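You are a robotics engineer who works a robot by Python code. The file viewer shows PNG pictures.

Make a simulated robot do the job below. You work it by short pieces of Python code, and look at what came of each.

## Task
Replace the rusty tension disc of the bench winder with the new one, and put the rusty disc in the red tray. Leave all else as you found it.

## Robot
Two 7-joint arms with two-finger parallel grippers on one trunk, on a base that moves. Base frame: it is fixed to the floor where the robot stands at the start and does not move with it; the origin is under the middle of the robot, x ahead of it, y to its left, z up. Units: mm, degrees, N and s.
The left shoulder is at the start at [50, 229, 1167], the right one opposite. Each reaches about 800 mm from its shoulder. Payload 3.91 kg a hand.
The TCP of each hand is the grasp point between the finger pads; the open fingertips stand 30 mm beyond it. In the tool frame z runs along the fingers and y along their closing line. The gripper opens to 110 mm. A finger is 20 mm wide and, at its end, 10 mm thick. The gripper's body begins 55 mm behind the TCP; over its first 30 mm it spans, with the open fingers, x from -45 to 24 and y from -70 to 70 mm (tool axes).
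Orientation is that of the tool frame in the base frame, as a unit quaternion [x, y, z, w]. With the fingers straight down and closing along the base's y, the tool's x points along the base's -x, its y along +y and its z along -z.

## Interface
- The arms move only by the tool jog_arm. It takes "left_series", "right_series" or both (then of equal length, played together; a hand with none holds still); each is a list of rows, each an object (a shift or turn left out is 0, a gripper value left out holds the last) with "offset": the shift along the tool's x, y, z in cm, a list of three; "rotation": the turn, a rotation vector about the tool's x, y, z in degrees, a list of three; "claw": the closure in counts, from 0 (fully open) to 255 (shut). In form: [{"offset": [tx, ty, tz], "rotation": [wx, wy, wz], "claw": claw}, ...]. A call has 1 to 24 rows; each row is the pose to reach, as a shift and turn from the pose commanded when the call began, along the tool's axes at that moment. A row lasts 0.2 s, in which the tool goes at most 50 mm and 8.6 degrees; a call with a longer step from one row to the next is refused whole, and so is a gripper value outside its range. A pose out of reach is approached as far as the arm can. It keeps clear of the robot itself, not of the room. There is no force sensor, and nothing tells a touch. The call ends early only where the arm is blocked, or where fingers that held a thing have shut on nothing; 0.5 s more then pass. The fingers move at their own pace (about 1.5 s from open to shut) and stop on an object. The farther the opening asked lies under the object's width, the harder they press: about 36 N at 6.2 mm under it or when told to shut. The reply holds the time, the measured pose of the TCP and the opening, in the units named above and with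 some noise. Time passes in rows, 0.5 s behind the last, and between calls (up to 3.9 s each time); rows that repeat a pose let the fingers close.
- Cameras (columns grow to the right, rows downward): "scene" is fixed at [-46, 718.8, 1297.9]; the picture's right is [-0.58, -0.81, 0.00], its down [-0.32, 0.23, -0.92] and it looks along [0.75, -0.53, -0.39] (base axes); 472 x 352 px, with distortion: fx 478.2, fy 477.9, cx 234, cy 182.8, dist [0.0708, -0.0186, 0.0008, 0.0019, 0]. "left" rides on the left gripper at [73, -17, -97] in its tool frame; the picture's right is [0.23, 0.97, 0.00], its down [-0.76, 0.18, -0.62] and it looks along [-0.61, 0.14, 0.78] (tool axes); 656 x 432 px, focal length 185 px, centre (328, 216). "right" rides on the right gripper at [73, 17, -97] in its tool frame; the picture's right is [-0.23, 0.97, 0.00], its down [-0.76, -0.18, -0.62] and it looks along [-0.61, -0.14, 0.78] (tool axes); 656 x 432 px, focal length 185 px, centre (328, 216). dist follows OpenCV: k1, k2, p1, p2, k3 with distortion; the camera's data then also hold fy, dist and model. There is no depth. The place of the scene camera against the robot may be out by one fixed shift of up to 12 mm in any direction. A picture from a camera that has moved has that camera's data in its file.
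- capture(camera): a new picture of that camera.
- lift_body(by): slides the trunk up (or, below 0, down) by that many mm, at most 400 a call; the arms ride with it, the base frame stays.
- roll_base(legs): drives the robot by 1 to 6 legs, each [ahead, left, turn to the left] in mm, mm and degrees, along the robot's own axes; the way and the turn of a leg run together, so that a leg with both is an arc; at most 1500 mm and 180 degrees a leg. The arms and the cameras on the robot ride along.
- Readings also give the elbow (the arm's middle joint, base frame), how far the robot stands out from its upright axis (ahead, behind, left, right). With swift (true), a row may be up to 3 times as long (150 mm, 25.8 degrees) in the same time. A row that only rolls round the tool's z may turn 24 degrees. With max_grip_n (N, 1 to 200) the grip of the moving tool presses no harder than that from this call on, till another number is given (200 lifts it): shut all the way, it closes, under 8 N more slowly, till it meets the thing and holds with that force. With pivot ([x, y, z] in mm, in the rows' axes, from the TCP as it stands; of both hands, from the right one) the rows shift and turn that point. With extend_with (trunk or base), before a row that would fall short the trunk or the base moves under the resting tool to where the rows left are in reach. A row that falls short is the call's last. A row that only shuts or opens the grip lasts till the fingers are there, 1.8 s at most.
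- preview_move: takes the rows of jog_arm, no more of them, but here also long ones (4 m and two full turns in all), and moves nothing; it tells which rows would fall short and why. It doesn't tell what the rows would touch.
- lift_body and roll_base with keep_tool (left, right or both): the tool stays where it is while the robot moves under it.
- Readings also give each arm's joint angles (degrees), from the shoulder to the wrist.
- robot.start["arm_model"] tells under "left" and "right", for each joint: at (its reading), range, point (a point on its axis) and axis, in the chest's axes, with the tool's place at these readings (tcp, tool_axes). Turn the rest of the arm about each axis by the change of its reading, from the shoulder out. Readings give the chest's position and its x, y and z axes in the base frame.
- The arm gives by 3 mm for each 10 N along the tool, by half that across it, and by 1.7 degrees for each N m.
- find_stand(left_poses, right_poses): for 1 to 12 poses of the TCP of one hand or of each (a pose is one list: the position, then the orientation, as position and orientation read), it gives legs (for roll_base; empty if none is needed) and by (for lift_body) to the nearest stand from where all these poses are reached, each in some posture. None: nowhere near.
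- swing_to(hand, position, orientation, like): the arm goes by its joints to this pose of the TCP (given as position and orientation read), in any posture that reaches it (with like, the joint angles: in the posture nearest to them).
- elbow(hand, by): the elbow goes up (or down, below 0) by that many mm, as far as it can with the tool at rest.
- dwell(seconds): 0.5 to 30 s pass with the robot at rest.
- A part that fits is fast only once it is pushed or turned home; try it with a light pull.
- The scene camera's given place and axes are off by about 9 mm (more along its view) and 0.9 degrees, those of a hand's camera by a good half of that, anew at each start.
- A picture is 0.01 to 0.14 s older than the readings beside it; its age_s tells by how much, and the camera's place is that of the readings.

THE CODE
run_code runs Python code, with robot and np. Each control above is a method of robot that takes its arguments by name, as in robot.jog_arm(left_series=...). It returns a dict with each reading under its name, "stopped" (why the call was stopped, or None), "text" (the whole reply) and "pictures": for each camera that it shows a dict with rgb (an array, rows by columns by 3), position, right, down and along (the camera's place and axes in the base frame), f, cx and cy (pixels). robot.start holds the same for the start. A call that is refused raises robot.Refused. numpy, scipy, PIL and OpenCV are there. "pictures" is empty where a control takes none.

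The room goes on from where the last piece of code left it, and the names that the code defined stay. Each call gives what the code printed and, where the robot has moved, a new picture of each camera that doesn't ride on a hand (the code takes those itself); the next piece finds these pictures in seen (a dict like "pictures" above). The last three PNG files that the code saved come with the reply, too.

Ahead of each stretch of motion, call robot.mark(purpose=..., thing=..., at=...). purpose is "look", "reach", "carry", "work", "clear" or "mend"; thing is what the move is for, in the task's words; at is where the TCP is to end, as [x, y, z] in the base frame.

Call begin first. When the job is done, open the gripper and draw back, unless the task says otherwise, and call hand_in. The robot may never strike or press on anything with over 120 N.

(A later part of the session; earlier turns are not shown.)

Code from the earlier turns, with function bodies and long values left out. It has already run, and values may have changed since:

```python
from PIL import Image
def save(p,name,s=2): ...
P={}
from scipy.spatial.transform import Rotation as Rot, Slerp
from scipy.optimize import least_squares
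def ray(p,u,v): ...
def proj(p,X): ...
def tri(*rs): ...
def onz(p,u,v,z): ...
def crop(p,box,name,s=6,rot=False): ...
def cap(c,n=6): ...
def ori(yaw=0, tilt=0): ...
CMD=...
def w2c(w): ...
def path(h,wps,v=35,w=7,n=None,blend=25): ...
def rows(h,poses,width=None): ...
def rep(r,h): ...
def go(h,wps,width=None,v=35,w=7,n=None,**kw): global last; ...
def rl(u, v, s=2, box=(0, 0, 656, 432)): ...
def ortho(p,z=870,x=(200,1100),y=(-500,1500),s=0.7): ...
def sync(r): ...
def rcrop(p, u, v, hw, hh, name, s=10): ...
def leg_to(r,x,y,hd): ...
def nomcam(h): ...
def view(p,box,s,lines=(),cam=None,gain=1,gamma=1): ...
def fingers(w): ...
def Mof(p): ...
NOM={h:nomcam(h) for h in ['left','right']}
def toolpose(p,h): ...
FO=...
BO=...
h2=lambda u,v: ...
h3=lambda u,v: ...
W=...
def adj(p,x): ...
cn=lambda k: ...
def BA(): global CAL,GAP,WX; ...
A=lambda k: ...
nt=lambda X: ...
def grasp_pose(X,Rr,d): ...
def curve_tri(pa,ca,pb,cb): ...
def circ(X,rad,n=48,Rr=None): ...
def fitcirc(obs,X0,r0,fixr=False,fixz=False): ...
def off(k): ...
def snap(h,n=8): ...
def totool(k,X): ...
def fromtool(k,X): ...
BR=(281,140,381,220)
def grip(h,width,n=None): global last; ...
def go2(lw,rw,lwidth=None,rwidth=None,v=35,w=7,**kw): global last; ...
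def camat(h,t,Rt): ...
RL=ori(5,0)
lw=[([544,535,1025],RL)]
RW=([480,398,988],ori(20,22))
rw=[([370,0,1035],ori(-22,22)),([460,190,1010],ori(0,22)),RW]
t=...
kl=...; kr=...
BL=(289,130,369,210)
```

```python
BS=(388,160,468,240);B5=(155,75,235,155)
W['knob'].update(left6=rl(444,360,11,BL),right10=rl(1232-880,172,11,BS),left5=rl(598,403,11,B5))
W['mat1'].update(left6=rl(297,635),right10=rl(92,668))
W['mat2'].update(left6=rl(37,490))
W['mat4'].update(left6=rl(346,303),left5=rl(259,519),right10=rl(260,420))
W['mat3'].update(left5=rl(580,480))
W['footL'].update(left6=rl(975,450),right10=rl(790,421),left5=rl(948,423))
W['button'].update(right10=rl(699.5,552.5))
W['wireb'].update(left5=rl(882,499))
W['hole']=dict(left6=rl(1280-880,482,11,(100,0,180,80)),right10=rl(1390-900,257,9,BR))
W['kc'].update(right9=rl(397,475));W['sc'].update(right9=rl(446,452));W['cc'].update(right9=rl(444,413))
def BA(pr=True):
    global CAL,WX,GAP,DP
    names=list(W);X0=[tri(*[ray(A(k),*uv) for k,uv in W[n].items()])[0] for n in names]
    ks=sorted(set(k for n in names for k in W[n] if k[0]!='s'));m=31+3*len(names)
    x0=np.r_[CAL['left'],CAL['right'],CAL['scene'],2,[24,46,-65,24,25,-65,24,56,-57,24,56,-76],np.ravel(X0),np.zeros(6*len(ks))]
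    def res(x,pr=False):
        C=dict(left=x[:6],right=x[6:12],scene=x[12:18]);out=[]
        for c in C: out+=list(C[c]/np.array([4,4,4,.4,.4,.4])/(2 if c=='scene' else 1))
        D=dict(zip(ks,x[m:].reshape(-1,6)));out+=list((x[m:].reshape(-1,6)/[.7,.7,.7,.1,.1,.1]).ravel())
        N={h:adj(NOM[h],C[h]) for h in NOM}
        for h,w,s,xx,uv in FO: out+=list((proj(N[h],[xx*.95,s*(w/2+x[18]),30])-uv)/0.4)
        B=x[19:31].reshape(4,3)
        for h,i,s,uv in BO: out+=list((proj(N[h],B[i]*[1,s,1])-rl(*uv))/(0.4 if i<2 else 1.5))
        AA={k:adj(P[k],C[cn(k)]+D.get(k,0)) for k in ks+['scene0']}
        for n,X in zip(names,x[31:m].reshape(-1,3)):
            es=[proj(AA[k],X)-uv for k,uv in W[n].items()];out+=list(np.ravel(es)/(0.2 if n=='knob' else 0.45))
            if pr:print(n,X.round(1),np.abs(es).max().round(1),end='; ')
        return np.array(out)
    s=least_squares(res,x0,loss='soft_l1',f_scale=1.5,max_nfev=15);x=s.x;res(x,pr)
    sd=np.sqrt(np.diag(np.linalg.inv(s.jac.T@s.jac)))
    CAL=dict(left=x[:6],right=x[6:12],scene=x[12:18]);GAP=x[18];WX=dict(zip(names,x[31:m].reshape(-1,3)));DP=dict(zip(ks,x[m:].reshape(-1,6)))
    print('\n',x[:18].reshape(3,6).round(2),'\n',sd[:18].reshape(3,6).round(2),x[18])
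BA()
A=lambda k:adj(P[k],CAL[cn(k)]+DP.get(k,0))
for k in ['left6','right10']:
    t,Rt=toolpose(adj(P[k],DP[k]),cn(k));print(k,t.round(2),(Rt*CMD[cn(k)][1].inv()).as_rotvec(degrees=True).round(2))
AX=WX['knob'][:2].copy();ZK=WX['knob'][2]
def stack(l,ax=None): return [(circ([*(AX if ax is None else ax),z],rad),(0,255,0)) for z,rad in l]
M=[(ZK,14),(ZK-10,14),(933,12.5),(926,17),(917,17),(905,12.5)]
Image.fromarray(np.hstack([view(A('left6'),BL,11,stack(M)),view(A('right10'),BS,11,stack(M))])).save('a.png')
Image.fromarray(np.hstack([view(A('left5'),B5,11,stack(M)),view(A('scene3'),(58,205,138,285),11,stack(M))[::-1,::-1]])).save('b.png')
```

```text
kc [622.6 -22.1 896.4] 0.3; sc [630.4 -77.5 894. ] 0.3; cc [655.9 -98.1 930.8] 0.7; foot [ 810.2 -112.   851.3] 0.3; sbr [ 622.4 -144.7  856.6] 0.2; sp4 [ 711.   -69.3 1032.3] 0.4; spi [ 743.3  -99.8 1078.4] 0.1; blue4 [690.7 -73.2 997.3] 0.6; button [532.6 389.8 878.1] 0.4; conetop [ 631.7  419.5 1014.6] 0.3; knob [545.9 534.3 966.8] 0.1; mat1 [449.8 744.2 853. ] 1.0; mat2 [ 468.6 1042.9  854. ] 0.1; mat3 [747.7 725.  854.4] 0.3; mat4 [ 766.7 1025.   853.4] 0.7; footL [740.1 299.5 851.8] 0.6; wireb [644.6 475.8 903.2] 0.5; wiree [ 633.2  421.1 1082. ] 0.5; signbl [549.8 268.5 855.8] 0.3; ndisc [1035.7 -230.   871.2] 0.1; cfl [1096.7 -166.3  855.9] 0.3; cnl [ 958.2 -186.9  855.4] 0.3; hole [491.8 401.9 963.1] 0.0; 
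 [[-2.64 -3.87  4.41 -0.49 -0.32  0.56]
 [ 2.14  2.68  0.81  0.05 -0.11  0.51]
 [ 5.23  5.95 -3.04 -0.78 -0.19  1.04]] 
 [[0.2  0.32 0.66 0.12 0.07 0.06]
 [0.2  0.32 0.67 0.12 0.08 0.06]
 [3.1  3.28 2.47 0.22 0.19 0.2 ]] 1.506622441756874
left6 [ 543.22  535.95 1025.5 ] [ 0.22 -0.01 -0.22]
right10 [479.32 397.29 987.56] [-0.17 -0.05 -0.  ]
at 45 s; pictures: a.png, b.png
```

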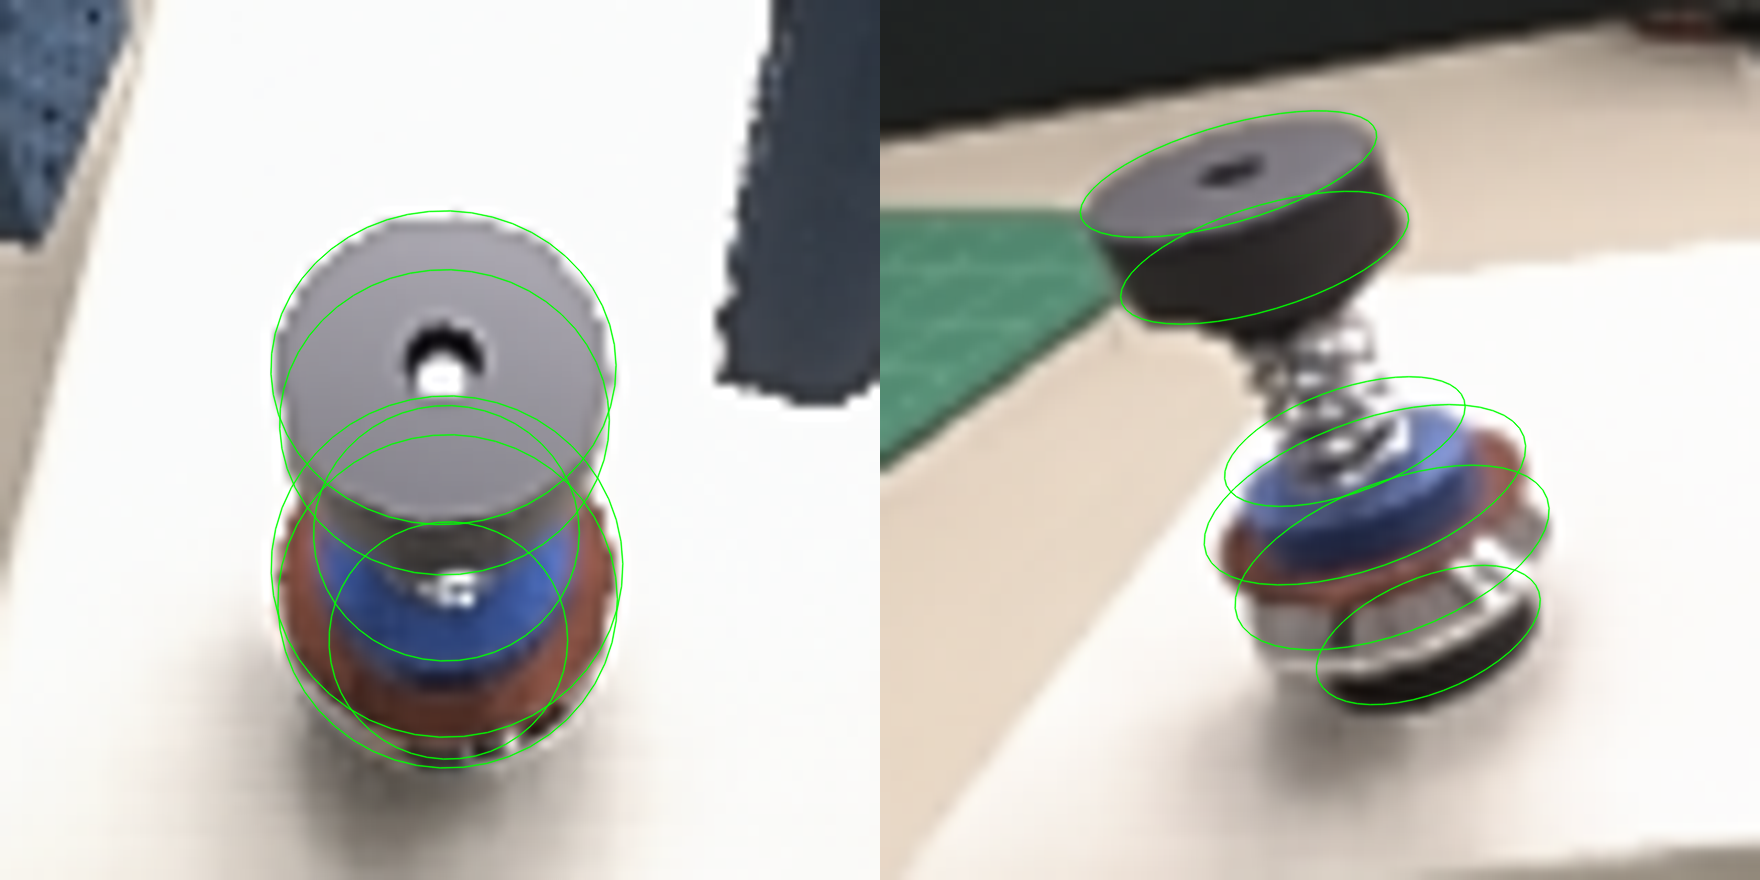

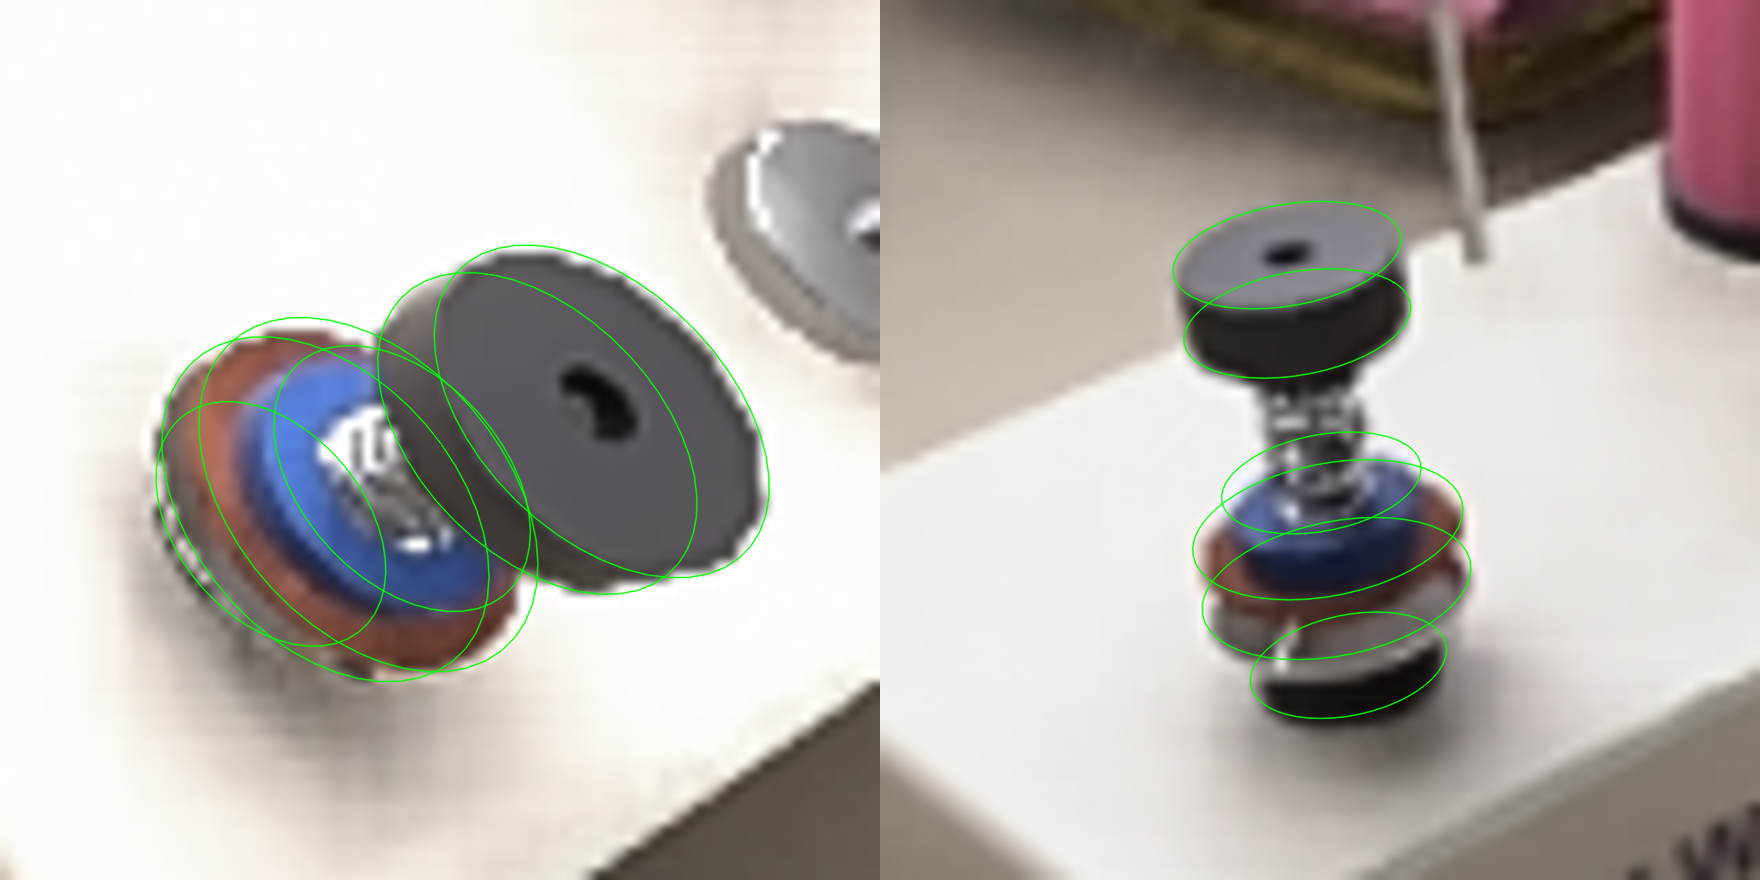

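```python
OFF={'left':np.array([-0.7,0.7,0.3]),'right':np.array([-0.7,-0.6,-0.5])}
PX=AX-OFF['left'][:2]
RC=A('right10')   # right camera stays put
def LC(k):
    c=camat('left',CMD['left'][0]+OFF['left'],Rot.from_rotvec([.15,0,-.15],degrees=True)*CMD['left'][1]);c['rgb']=P[k]['rgb'];return c
C={}
BL2=(289,140,379,220)
def look(name,lines=(),s=11):
    kl=snap('left');C[kl]=LC(kl);q=dict(RC);q['rgb']=cap('right',8)['rgb'];C['r'+kl]=q
    Image.fromarray(np.hstack([view(C[kl],BL2,s,lines),view(q,BS,s,lines)])).save(name);return kl
robot.mark(purpose='reach',thing='tension knob',at=[*PX,986])
r=go('left',[([*PX,986],RL)],v=12)
look('a.png',stack([(966.5,13.5),(923,16.3)]))
r=grip('left',0,30)
look('b.png',stack([(966.5,13.5),(923,16.3)]))
```

```text
left t 46.9 stop None pos [546.3, 534.3, 985.7] cmd [546.6 533.6 986. ] q [-0.042, 0.999, 0.002, 0.001] w 44.3 J [-47.9, 139.7, 39.3, 117.6, 111.2, -60.0, 76.7] elb [446.5, 775.2, 1319.7]
left7 camTCP [546.64 533.62 987.25] off [0.03 0.   1.25]
left t 47.9 stop None pos [546.2, 533.8, 985.6] cmd [546.6 533.6 986. ] q [-0.042, 0.999, 0.001, 0.001] w 26.6 J [-47.9, 139.6, 39.3, 117.7, 111.1, -59.9, 76.7] elb [446.3, 776.6, 1321.0]
left8 camTCP [545.23 534.38 986.89] off [-1.37  0.76  0.89]
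at 48 s; pictures: scene, a.png, b.png
```

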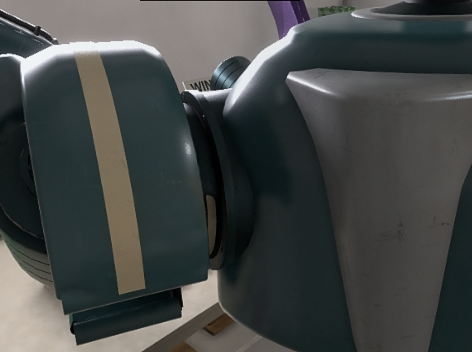

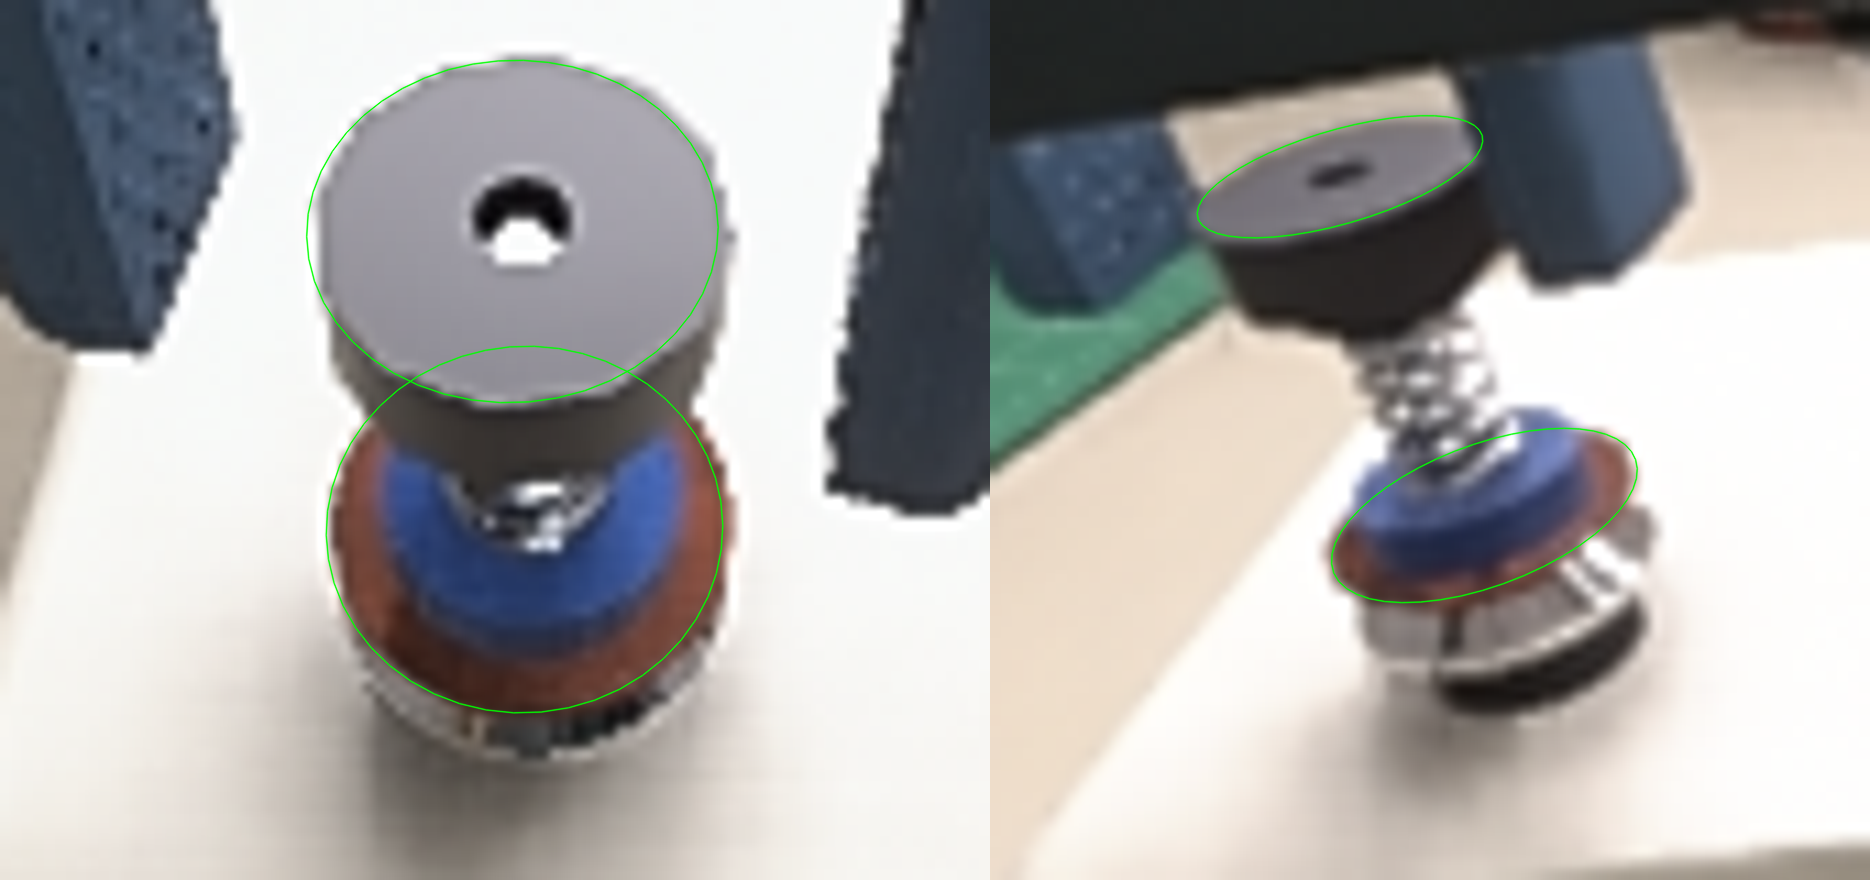

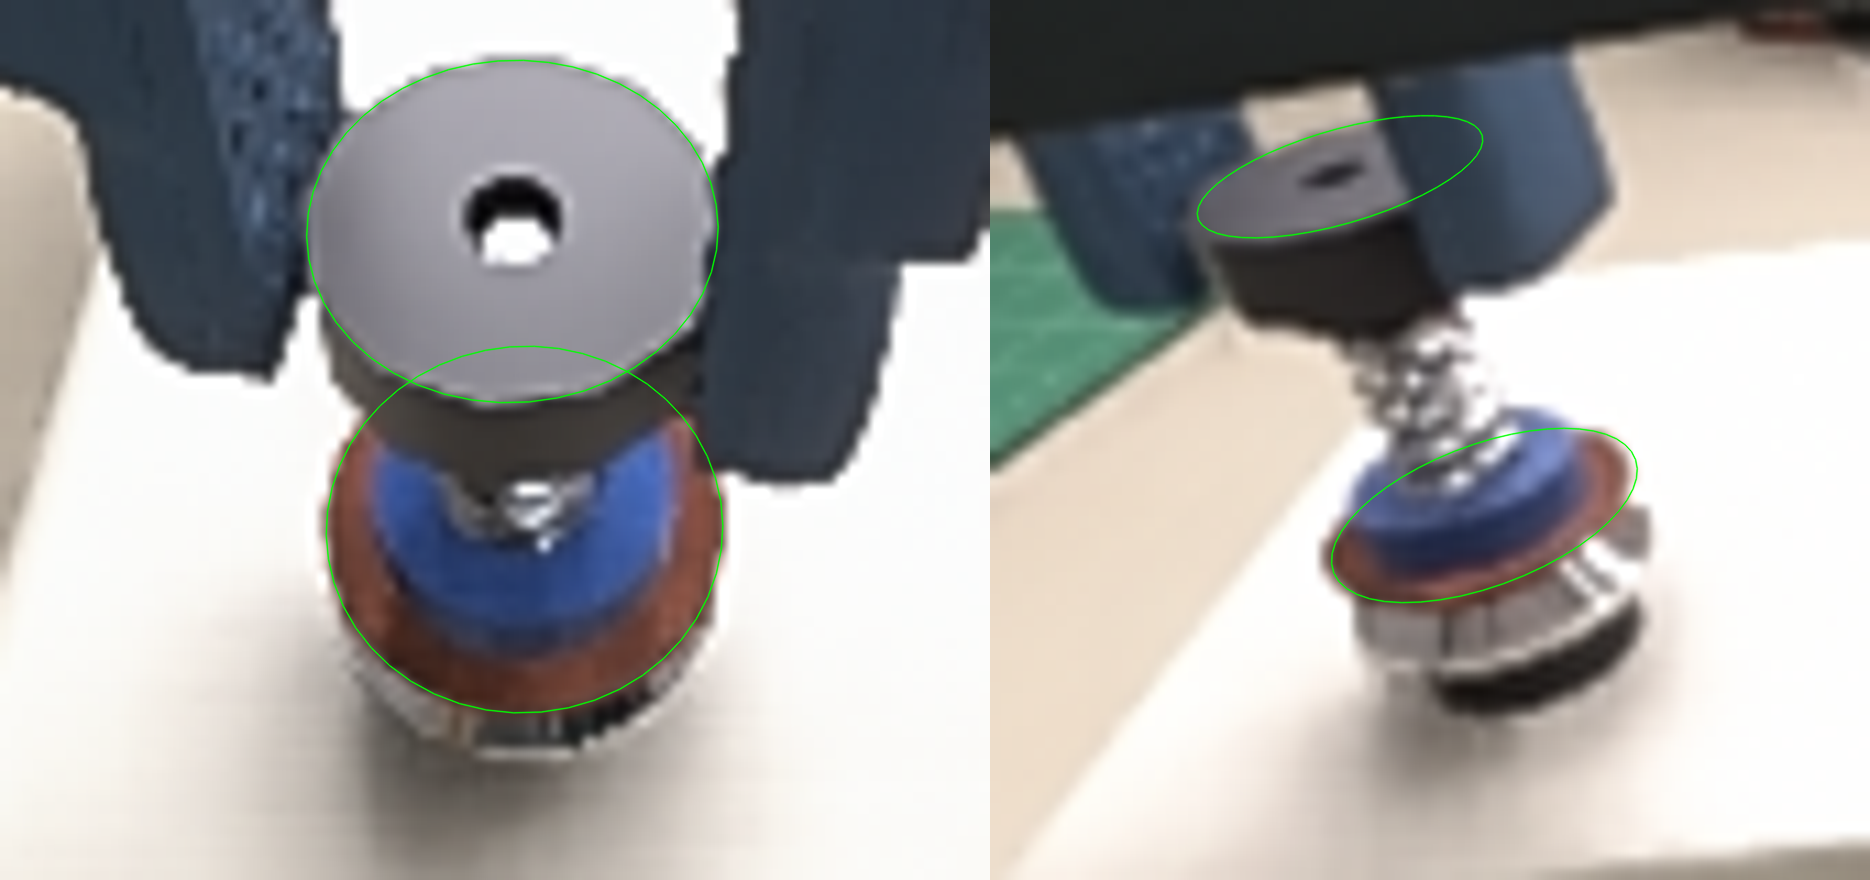

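```python
robot.mark(purpose='work',thing='tension knob',at=[*PX,993])
r=go('left',[([*PX,993],RL)],n=4)
k=look('a.png',stack([(966.5,13.5),(923,16.3)]))
def diffim(a,b,box,s=4):
    x=view(a,box,s);y=view(b,box,s);return np.vstack([y,np.clip(128+2*(y.astype(int)-x),0,255).astype(np.uint8)])
Image.fromarray(diffim(C['rleft8'],C['r'+k],(260,110,490,240),5)).save('b.png')
```

```text
left t 48.9 stop None pos [546.4, 533.9, 985.7] cmd [546.6 533.6 993. ] q [-0.041, 0.999, 0.002, -0.001] w 26.6 J [-47.8, 139.6, 39.3, 117.7, 111.4, -60.0, 76.5] elb [446.3, 776.6, 1321.0]
left9 camTCP [546.53 534.15 986.73] off [-0.08  0.53 -6.27]
at 49 s; pictures: scene, a.png, b.png
```

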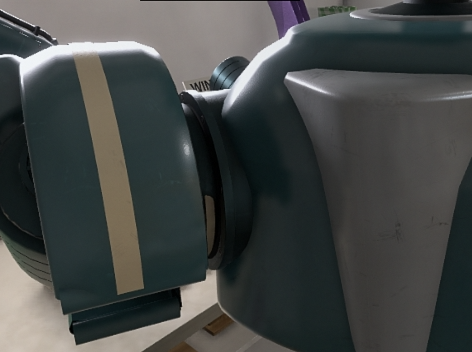

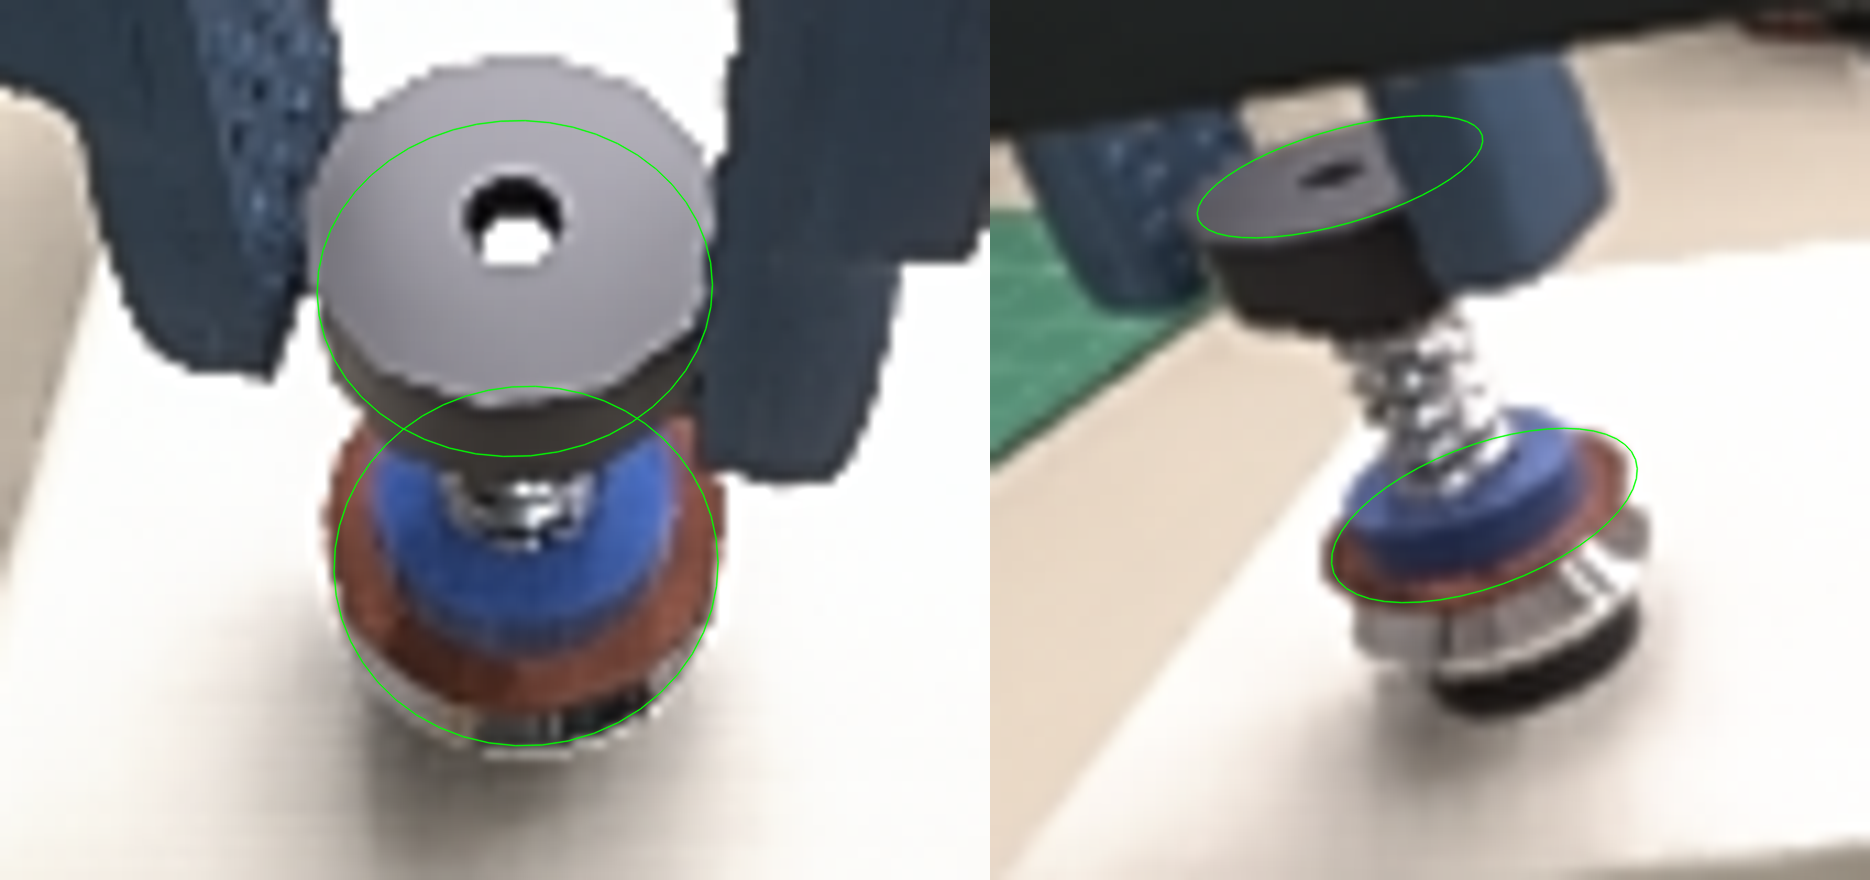

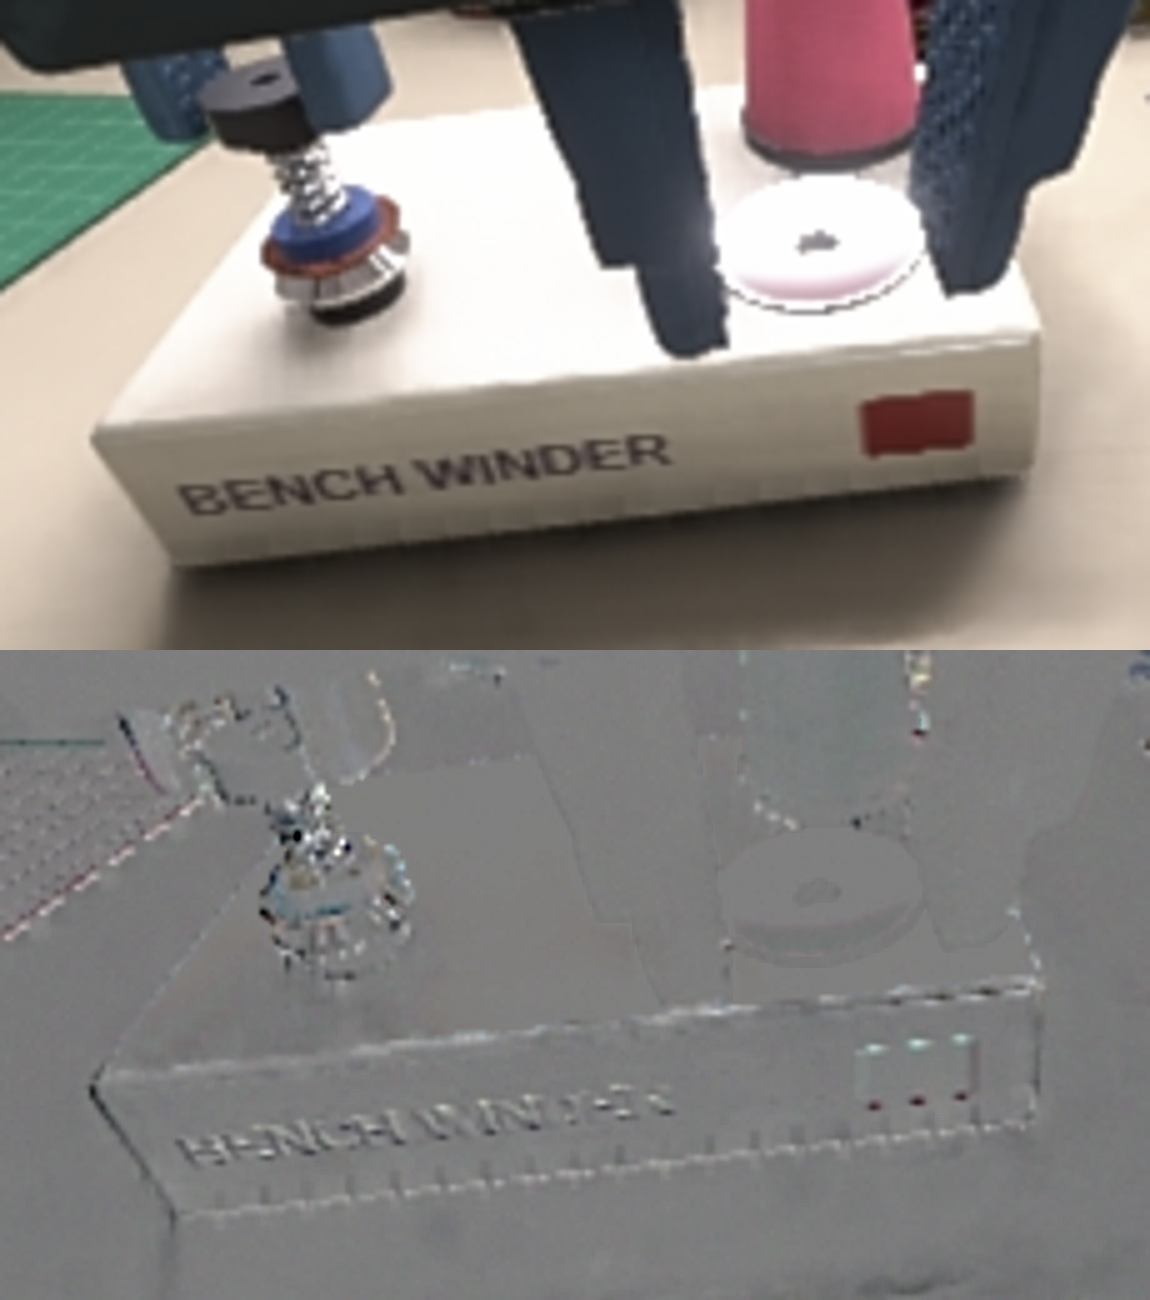

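```python
print(last['text'])
q=cap('right',24)
Image.fromarray(np.hstack([view(q,(115,155,210,272),9,gamma=.7),view(q,(45,270,130,387),9,gamma=.7)])).save('a.png')
Image.fromarray(diffim(C['rleft7'],C['rleft8'],(0,60,656,300),3)).save('b.png')
Image.fromarray(np.hstack([view(P['right2'],(580,40,630,90),16,gamma=.7),view(P['right3'],(540,40,640,140),8,gamma=.7)])).save('c.png')
```

```text
time_s: 48.9
left_position: [546.4, 533.9, 985.7]
left_orientation: [-0.041, 0.999, 0.002, -0.001]
left_gripper_width: 26.6
left_joint angles: [-47.8, 139.6, 39.3, 117.7, 111.4, -60.0, 76.5]
left_elbow: [446.3, 776.6, 1321.0]
right_position: [479.5, 395.9, 986.8]
right_orientation: [-0.171, 0.966, 0.033, 0.189]
right_gripper_width: 31.3
right_joint angles: [89.1, 12.7, -90.1, 115.3, -111.6, 82.2, -110.6]
right_elbow: [384.2, 76.1, 1163.3]
left joints allow a turn about the tool's z of: [250.0, -100.0]
trunk travel left (down, up): [-388.0, 115.0]
robot x, y, heading: [106.1, 434.4, -14.4]
stands out: [448.0, 295.0, 492.0, 330.0]
chest position: [107.6, 432.0, 1167.2]
chest axes: [[0.968, -0.2508, -0.0012], [0.2508, 0.968, -0.0002], [0.0013, -0.0001, 1.0]]
at 49 s; pictures: a.png, b.png, c.png
```

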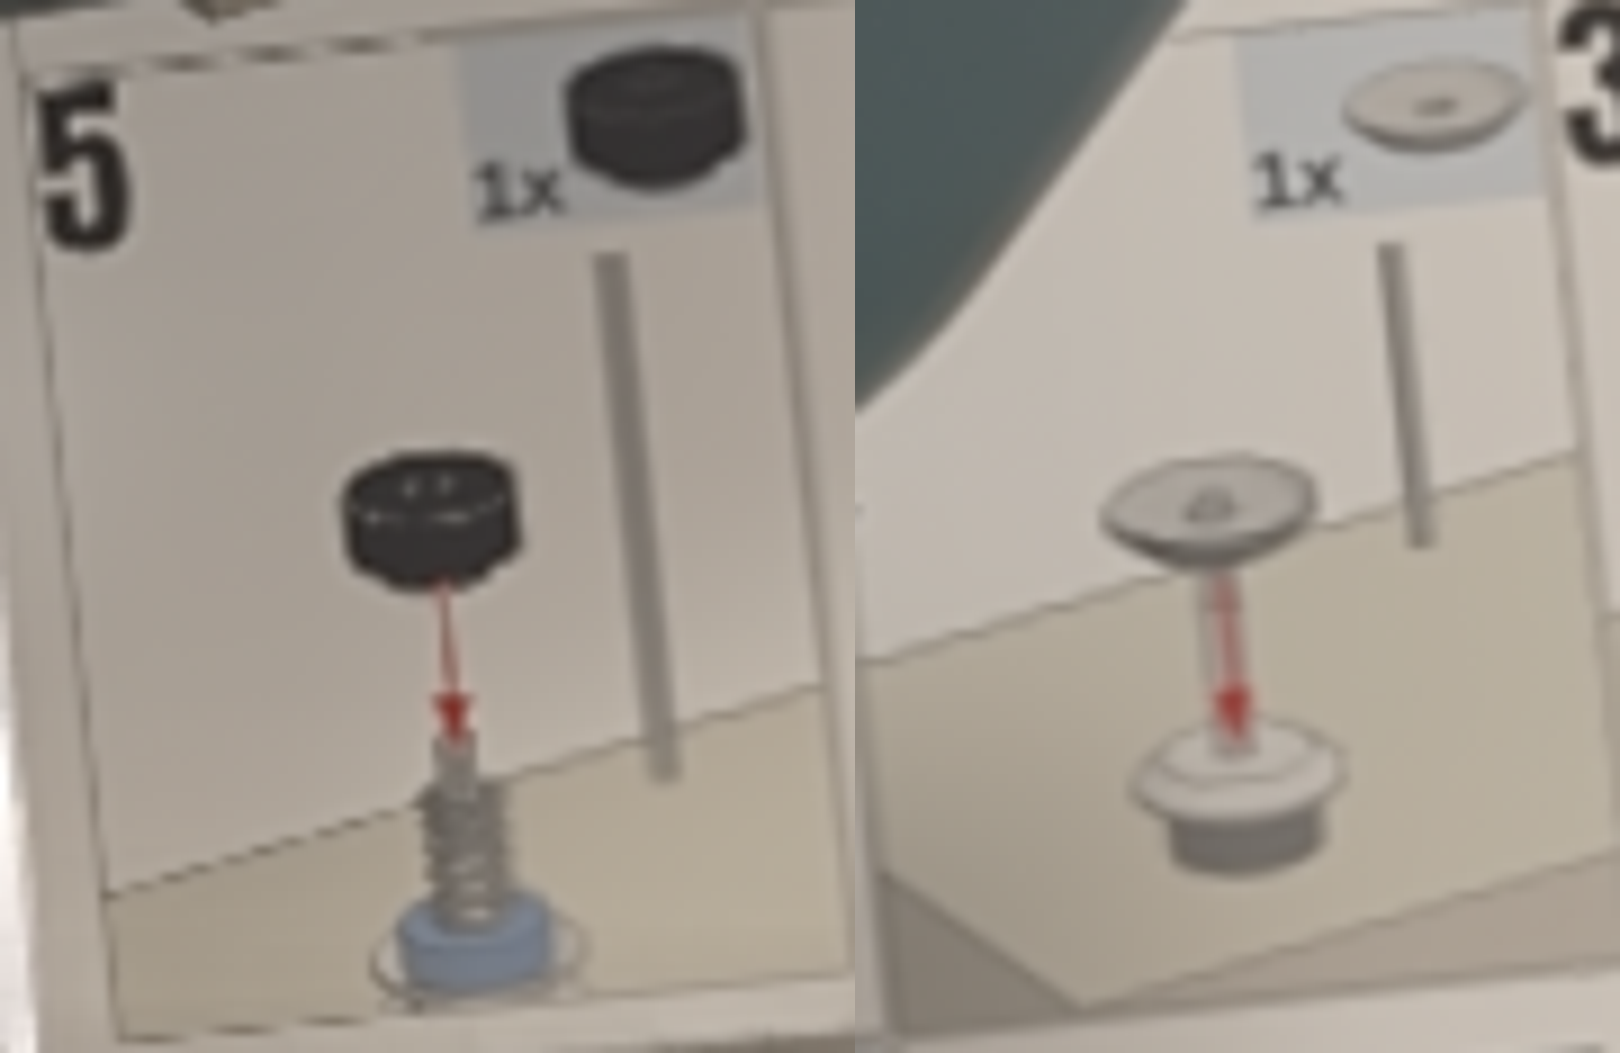

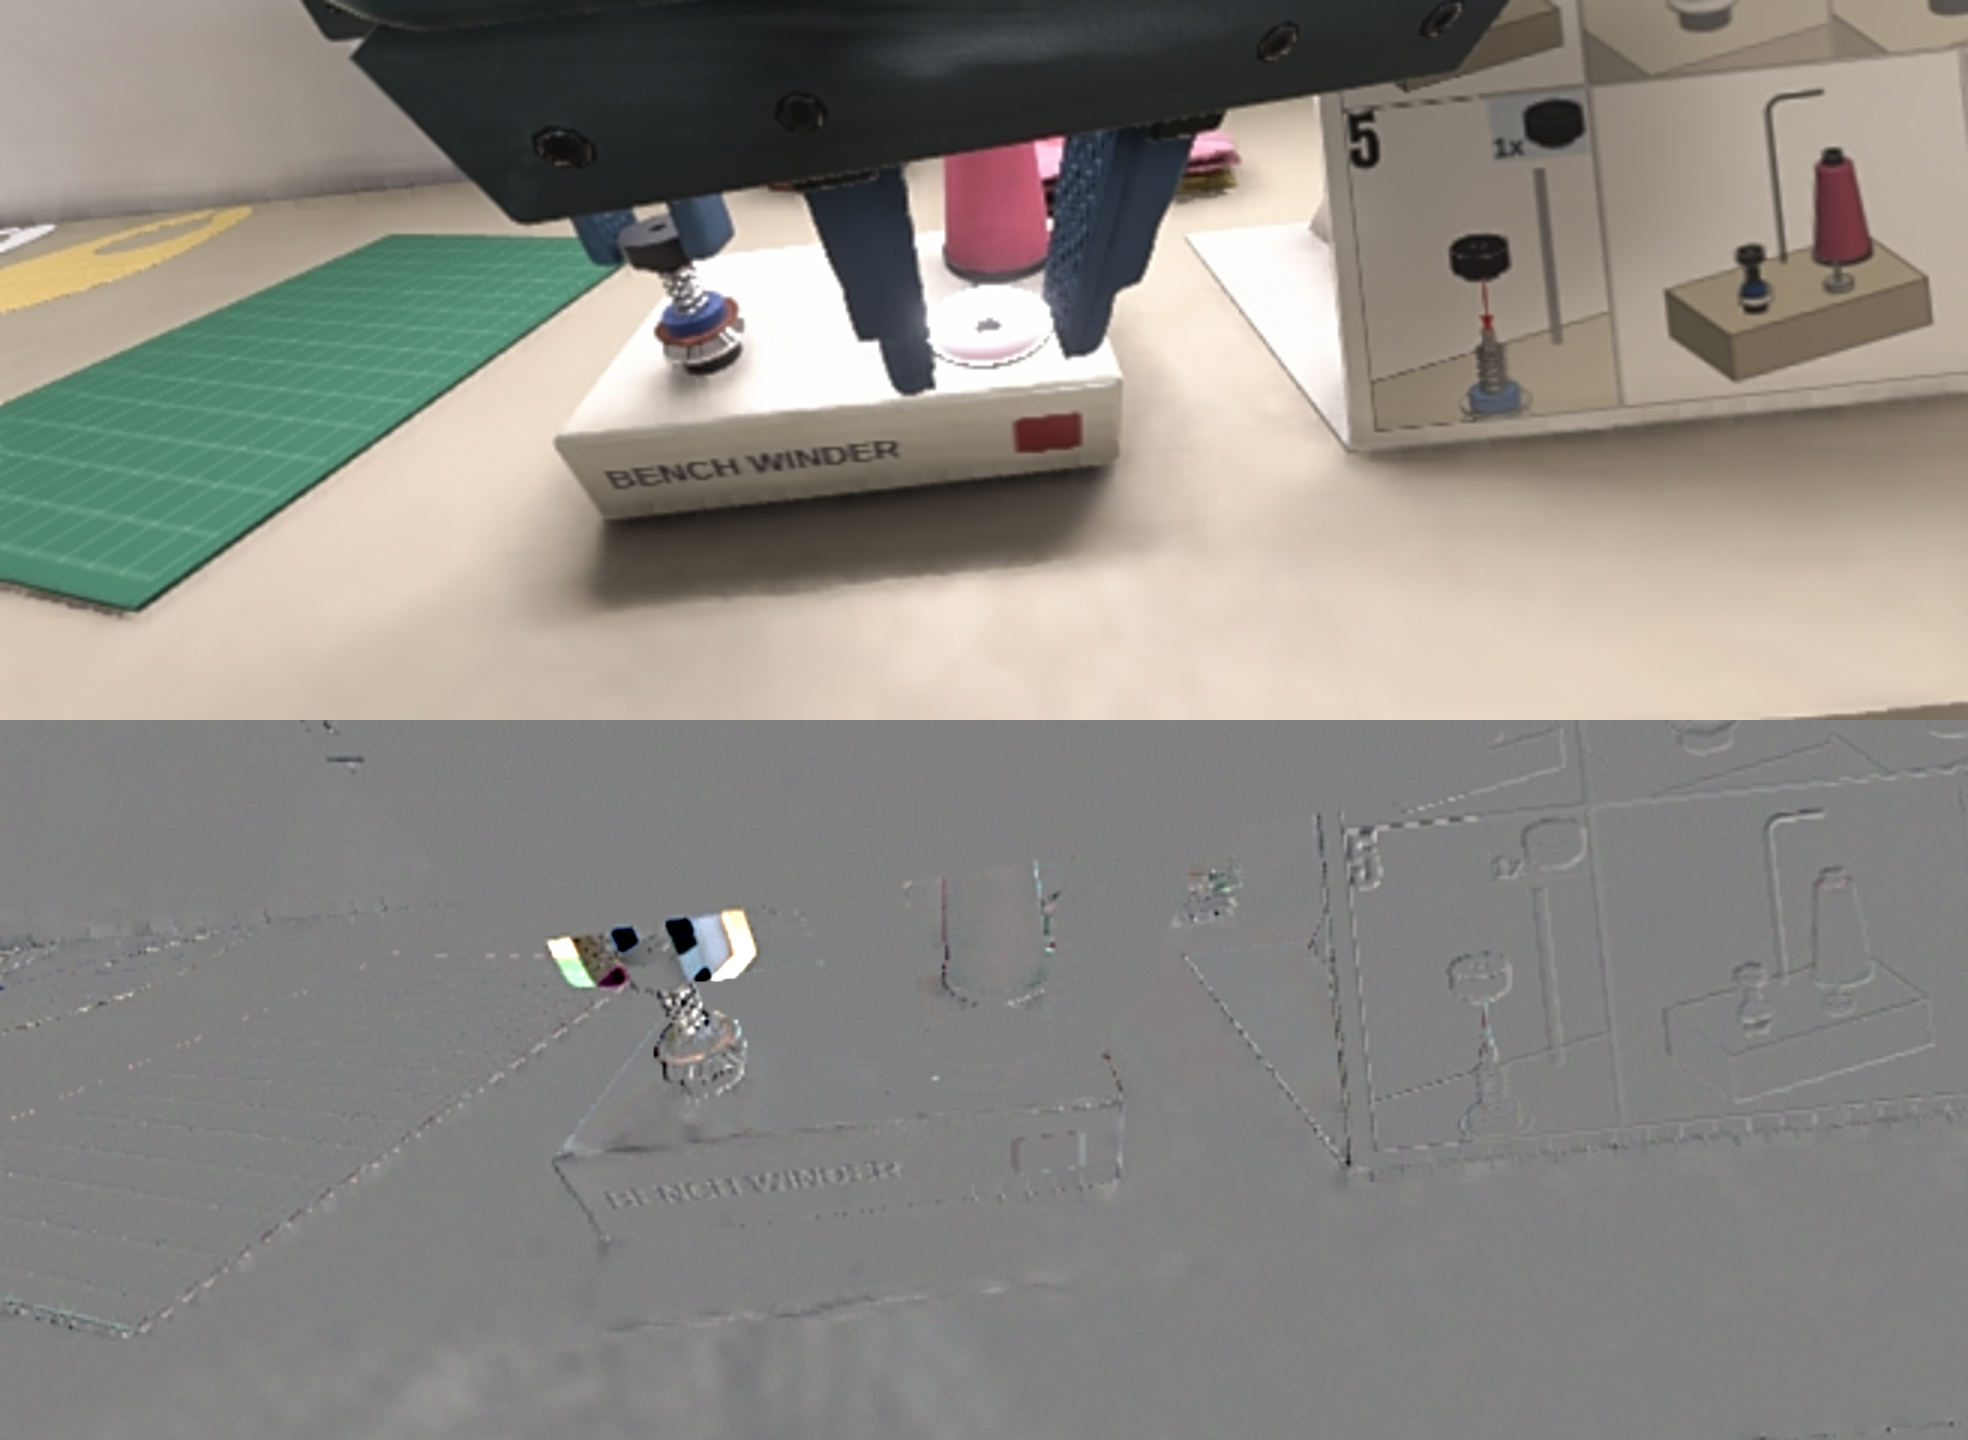

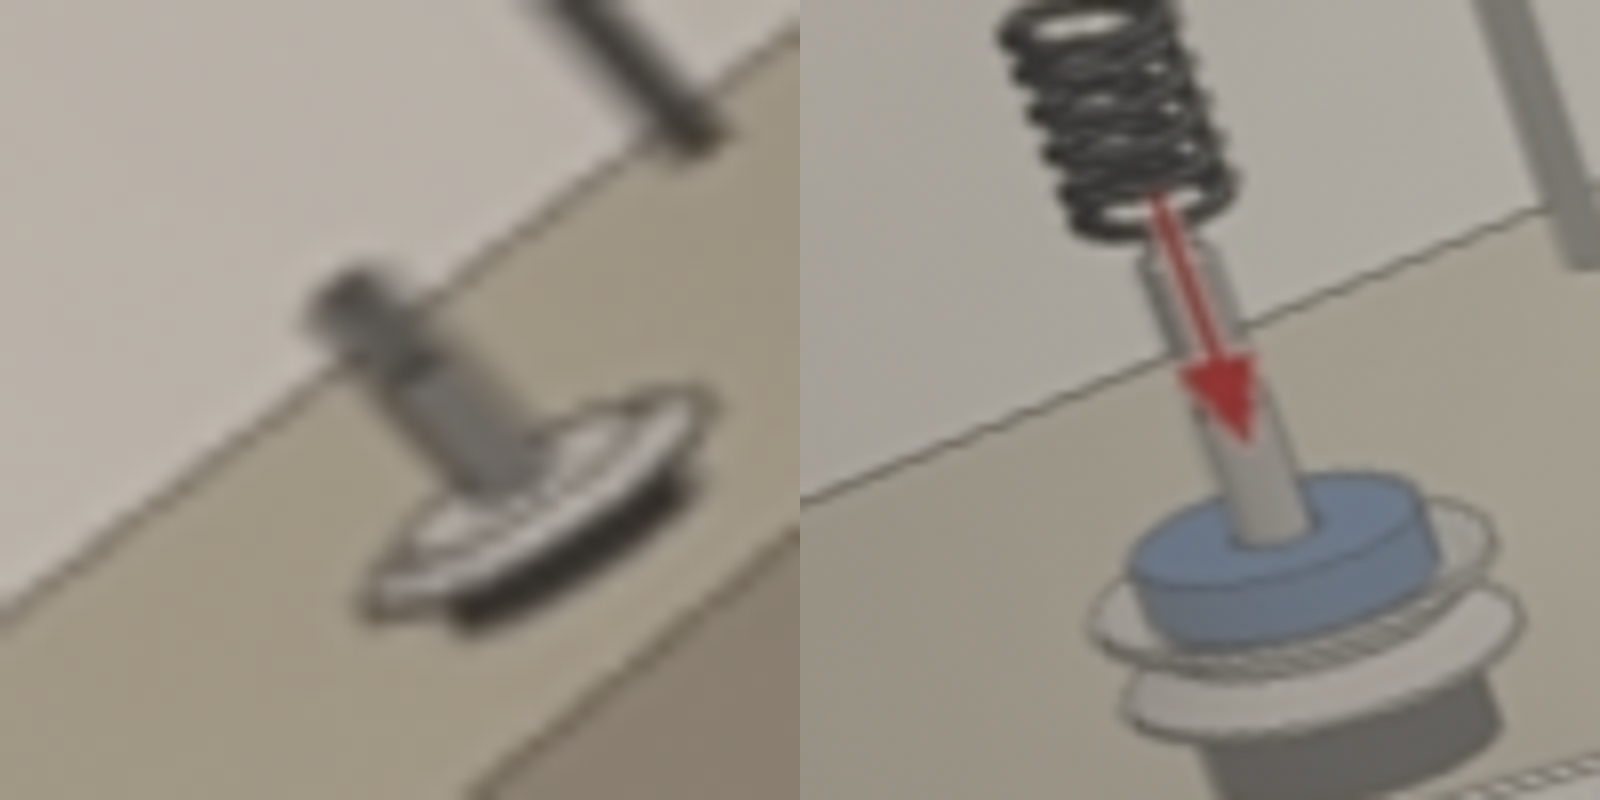

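```python
PX=np.array([546.6,533.2])
robot.mark(purpose='work',thing='tension knob',at=[*PX,987.5])
RW=([455,368,972],ori(22,22))
r=go2([([*PX,987],RL)],[RW],v=15)
def turn(yaw1,z1,width=None,step=22,xy=None,**kw):
    global last,YAW
    p0=CMD['left'][0].copy();p1=np.array([*(PX if xy is None else xy),z1])
    n=int(np.ceil(abs(yaw1-YAW)/step))+1
    s=np.cumsum(np.r_[0.5,np.ones(n-2),0.5]);s/=s[-1]
    poses=[(p0+(p1-p0)*u,ori(YAW+(yaw1-YAW)*u,0)) for u in s]
    R0=CMD['left'][1];rw=rows('left',poses,width)
    for d,u in zip(rw,s): d['rotation']=[0,0,float(-(yaw1-YAW)*u)]
    r=last=robot.jog_arm(left_series=rw,**kw);CMD['left']=list(poses[-1]);YAW=yaw1;rep(r,'left')
    if r['stopped'] or 'short' in r['text']:print(r['text'])
    return r
YAW=5
def RCam():
    return camat('right',CMD['right'][0]+OFF['right'],Rot.from_rotvec([-.15,-.05,0],degrees=True)*CMD['right'][1])
RC=RCam();u=proj(RC,[*AX,945]).astype(int);BS=(u[0]-40,u[1]-35,u[0]+40,u[1]+45);print(BS)
ka=look('a.png',stack([(966.5,13.5),(923,16.3)]))
r=turn(95,988,step=15)
kb=look('b.png',stack([(966.5,13.5),(923,16.3)]))
```

```text
left t 50.2 stop None pos [546.5, 534.0, 985.7] cmd [546.6 533.2 987. ] q [-0.041, 0.999, 0.002, -0.001] w 26.6 J [-48.0, 139.7, 39.3, 117.5, 111.3, -60.0, 76.5] elb [445.4, 780.3, 1318.4]
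right t 50.2 stop None pos [453.3, 366.5, 969.4] cmd [455. 368. 972.] q [-0.189, 0.963, 0.036, 0.188] w 31.3 J [87.5, 19.4, -92.2, 123.5, -114.3, 80.6, -110.6] elb [365.3, 41.7, 1153.6]
(np.int64(397), np.int64(196), np.int64(477), np.int64(276))
left10 camTCP [546.62 534.31 986.72] off [ 0.02  1.11 -0.28]
left t 52.0 stop None pos [546.5, 532.3, 986.4] cmd [546.6 533.2 988. ] q [0.737, -0.676, 0.0, 0.002] w 26.6 J [-45.5, 142.2, 35.5, 117.4, 114.1, -56.5, 165.0] elb [443.3, 769.0, 1332.6]
left11 camTCP [547.14 533.09 986.24] off [ 0.54 -0.11 -1.76]
at 52 s; pictures: scene, a.png, b.png
```

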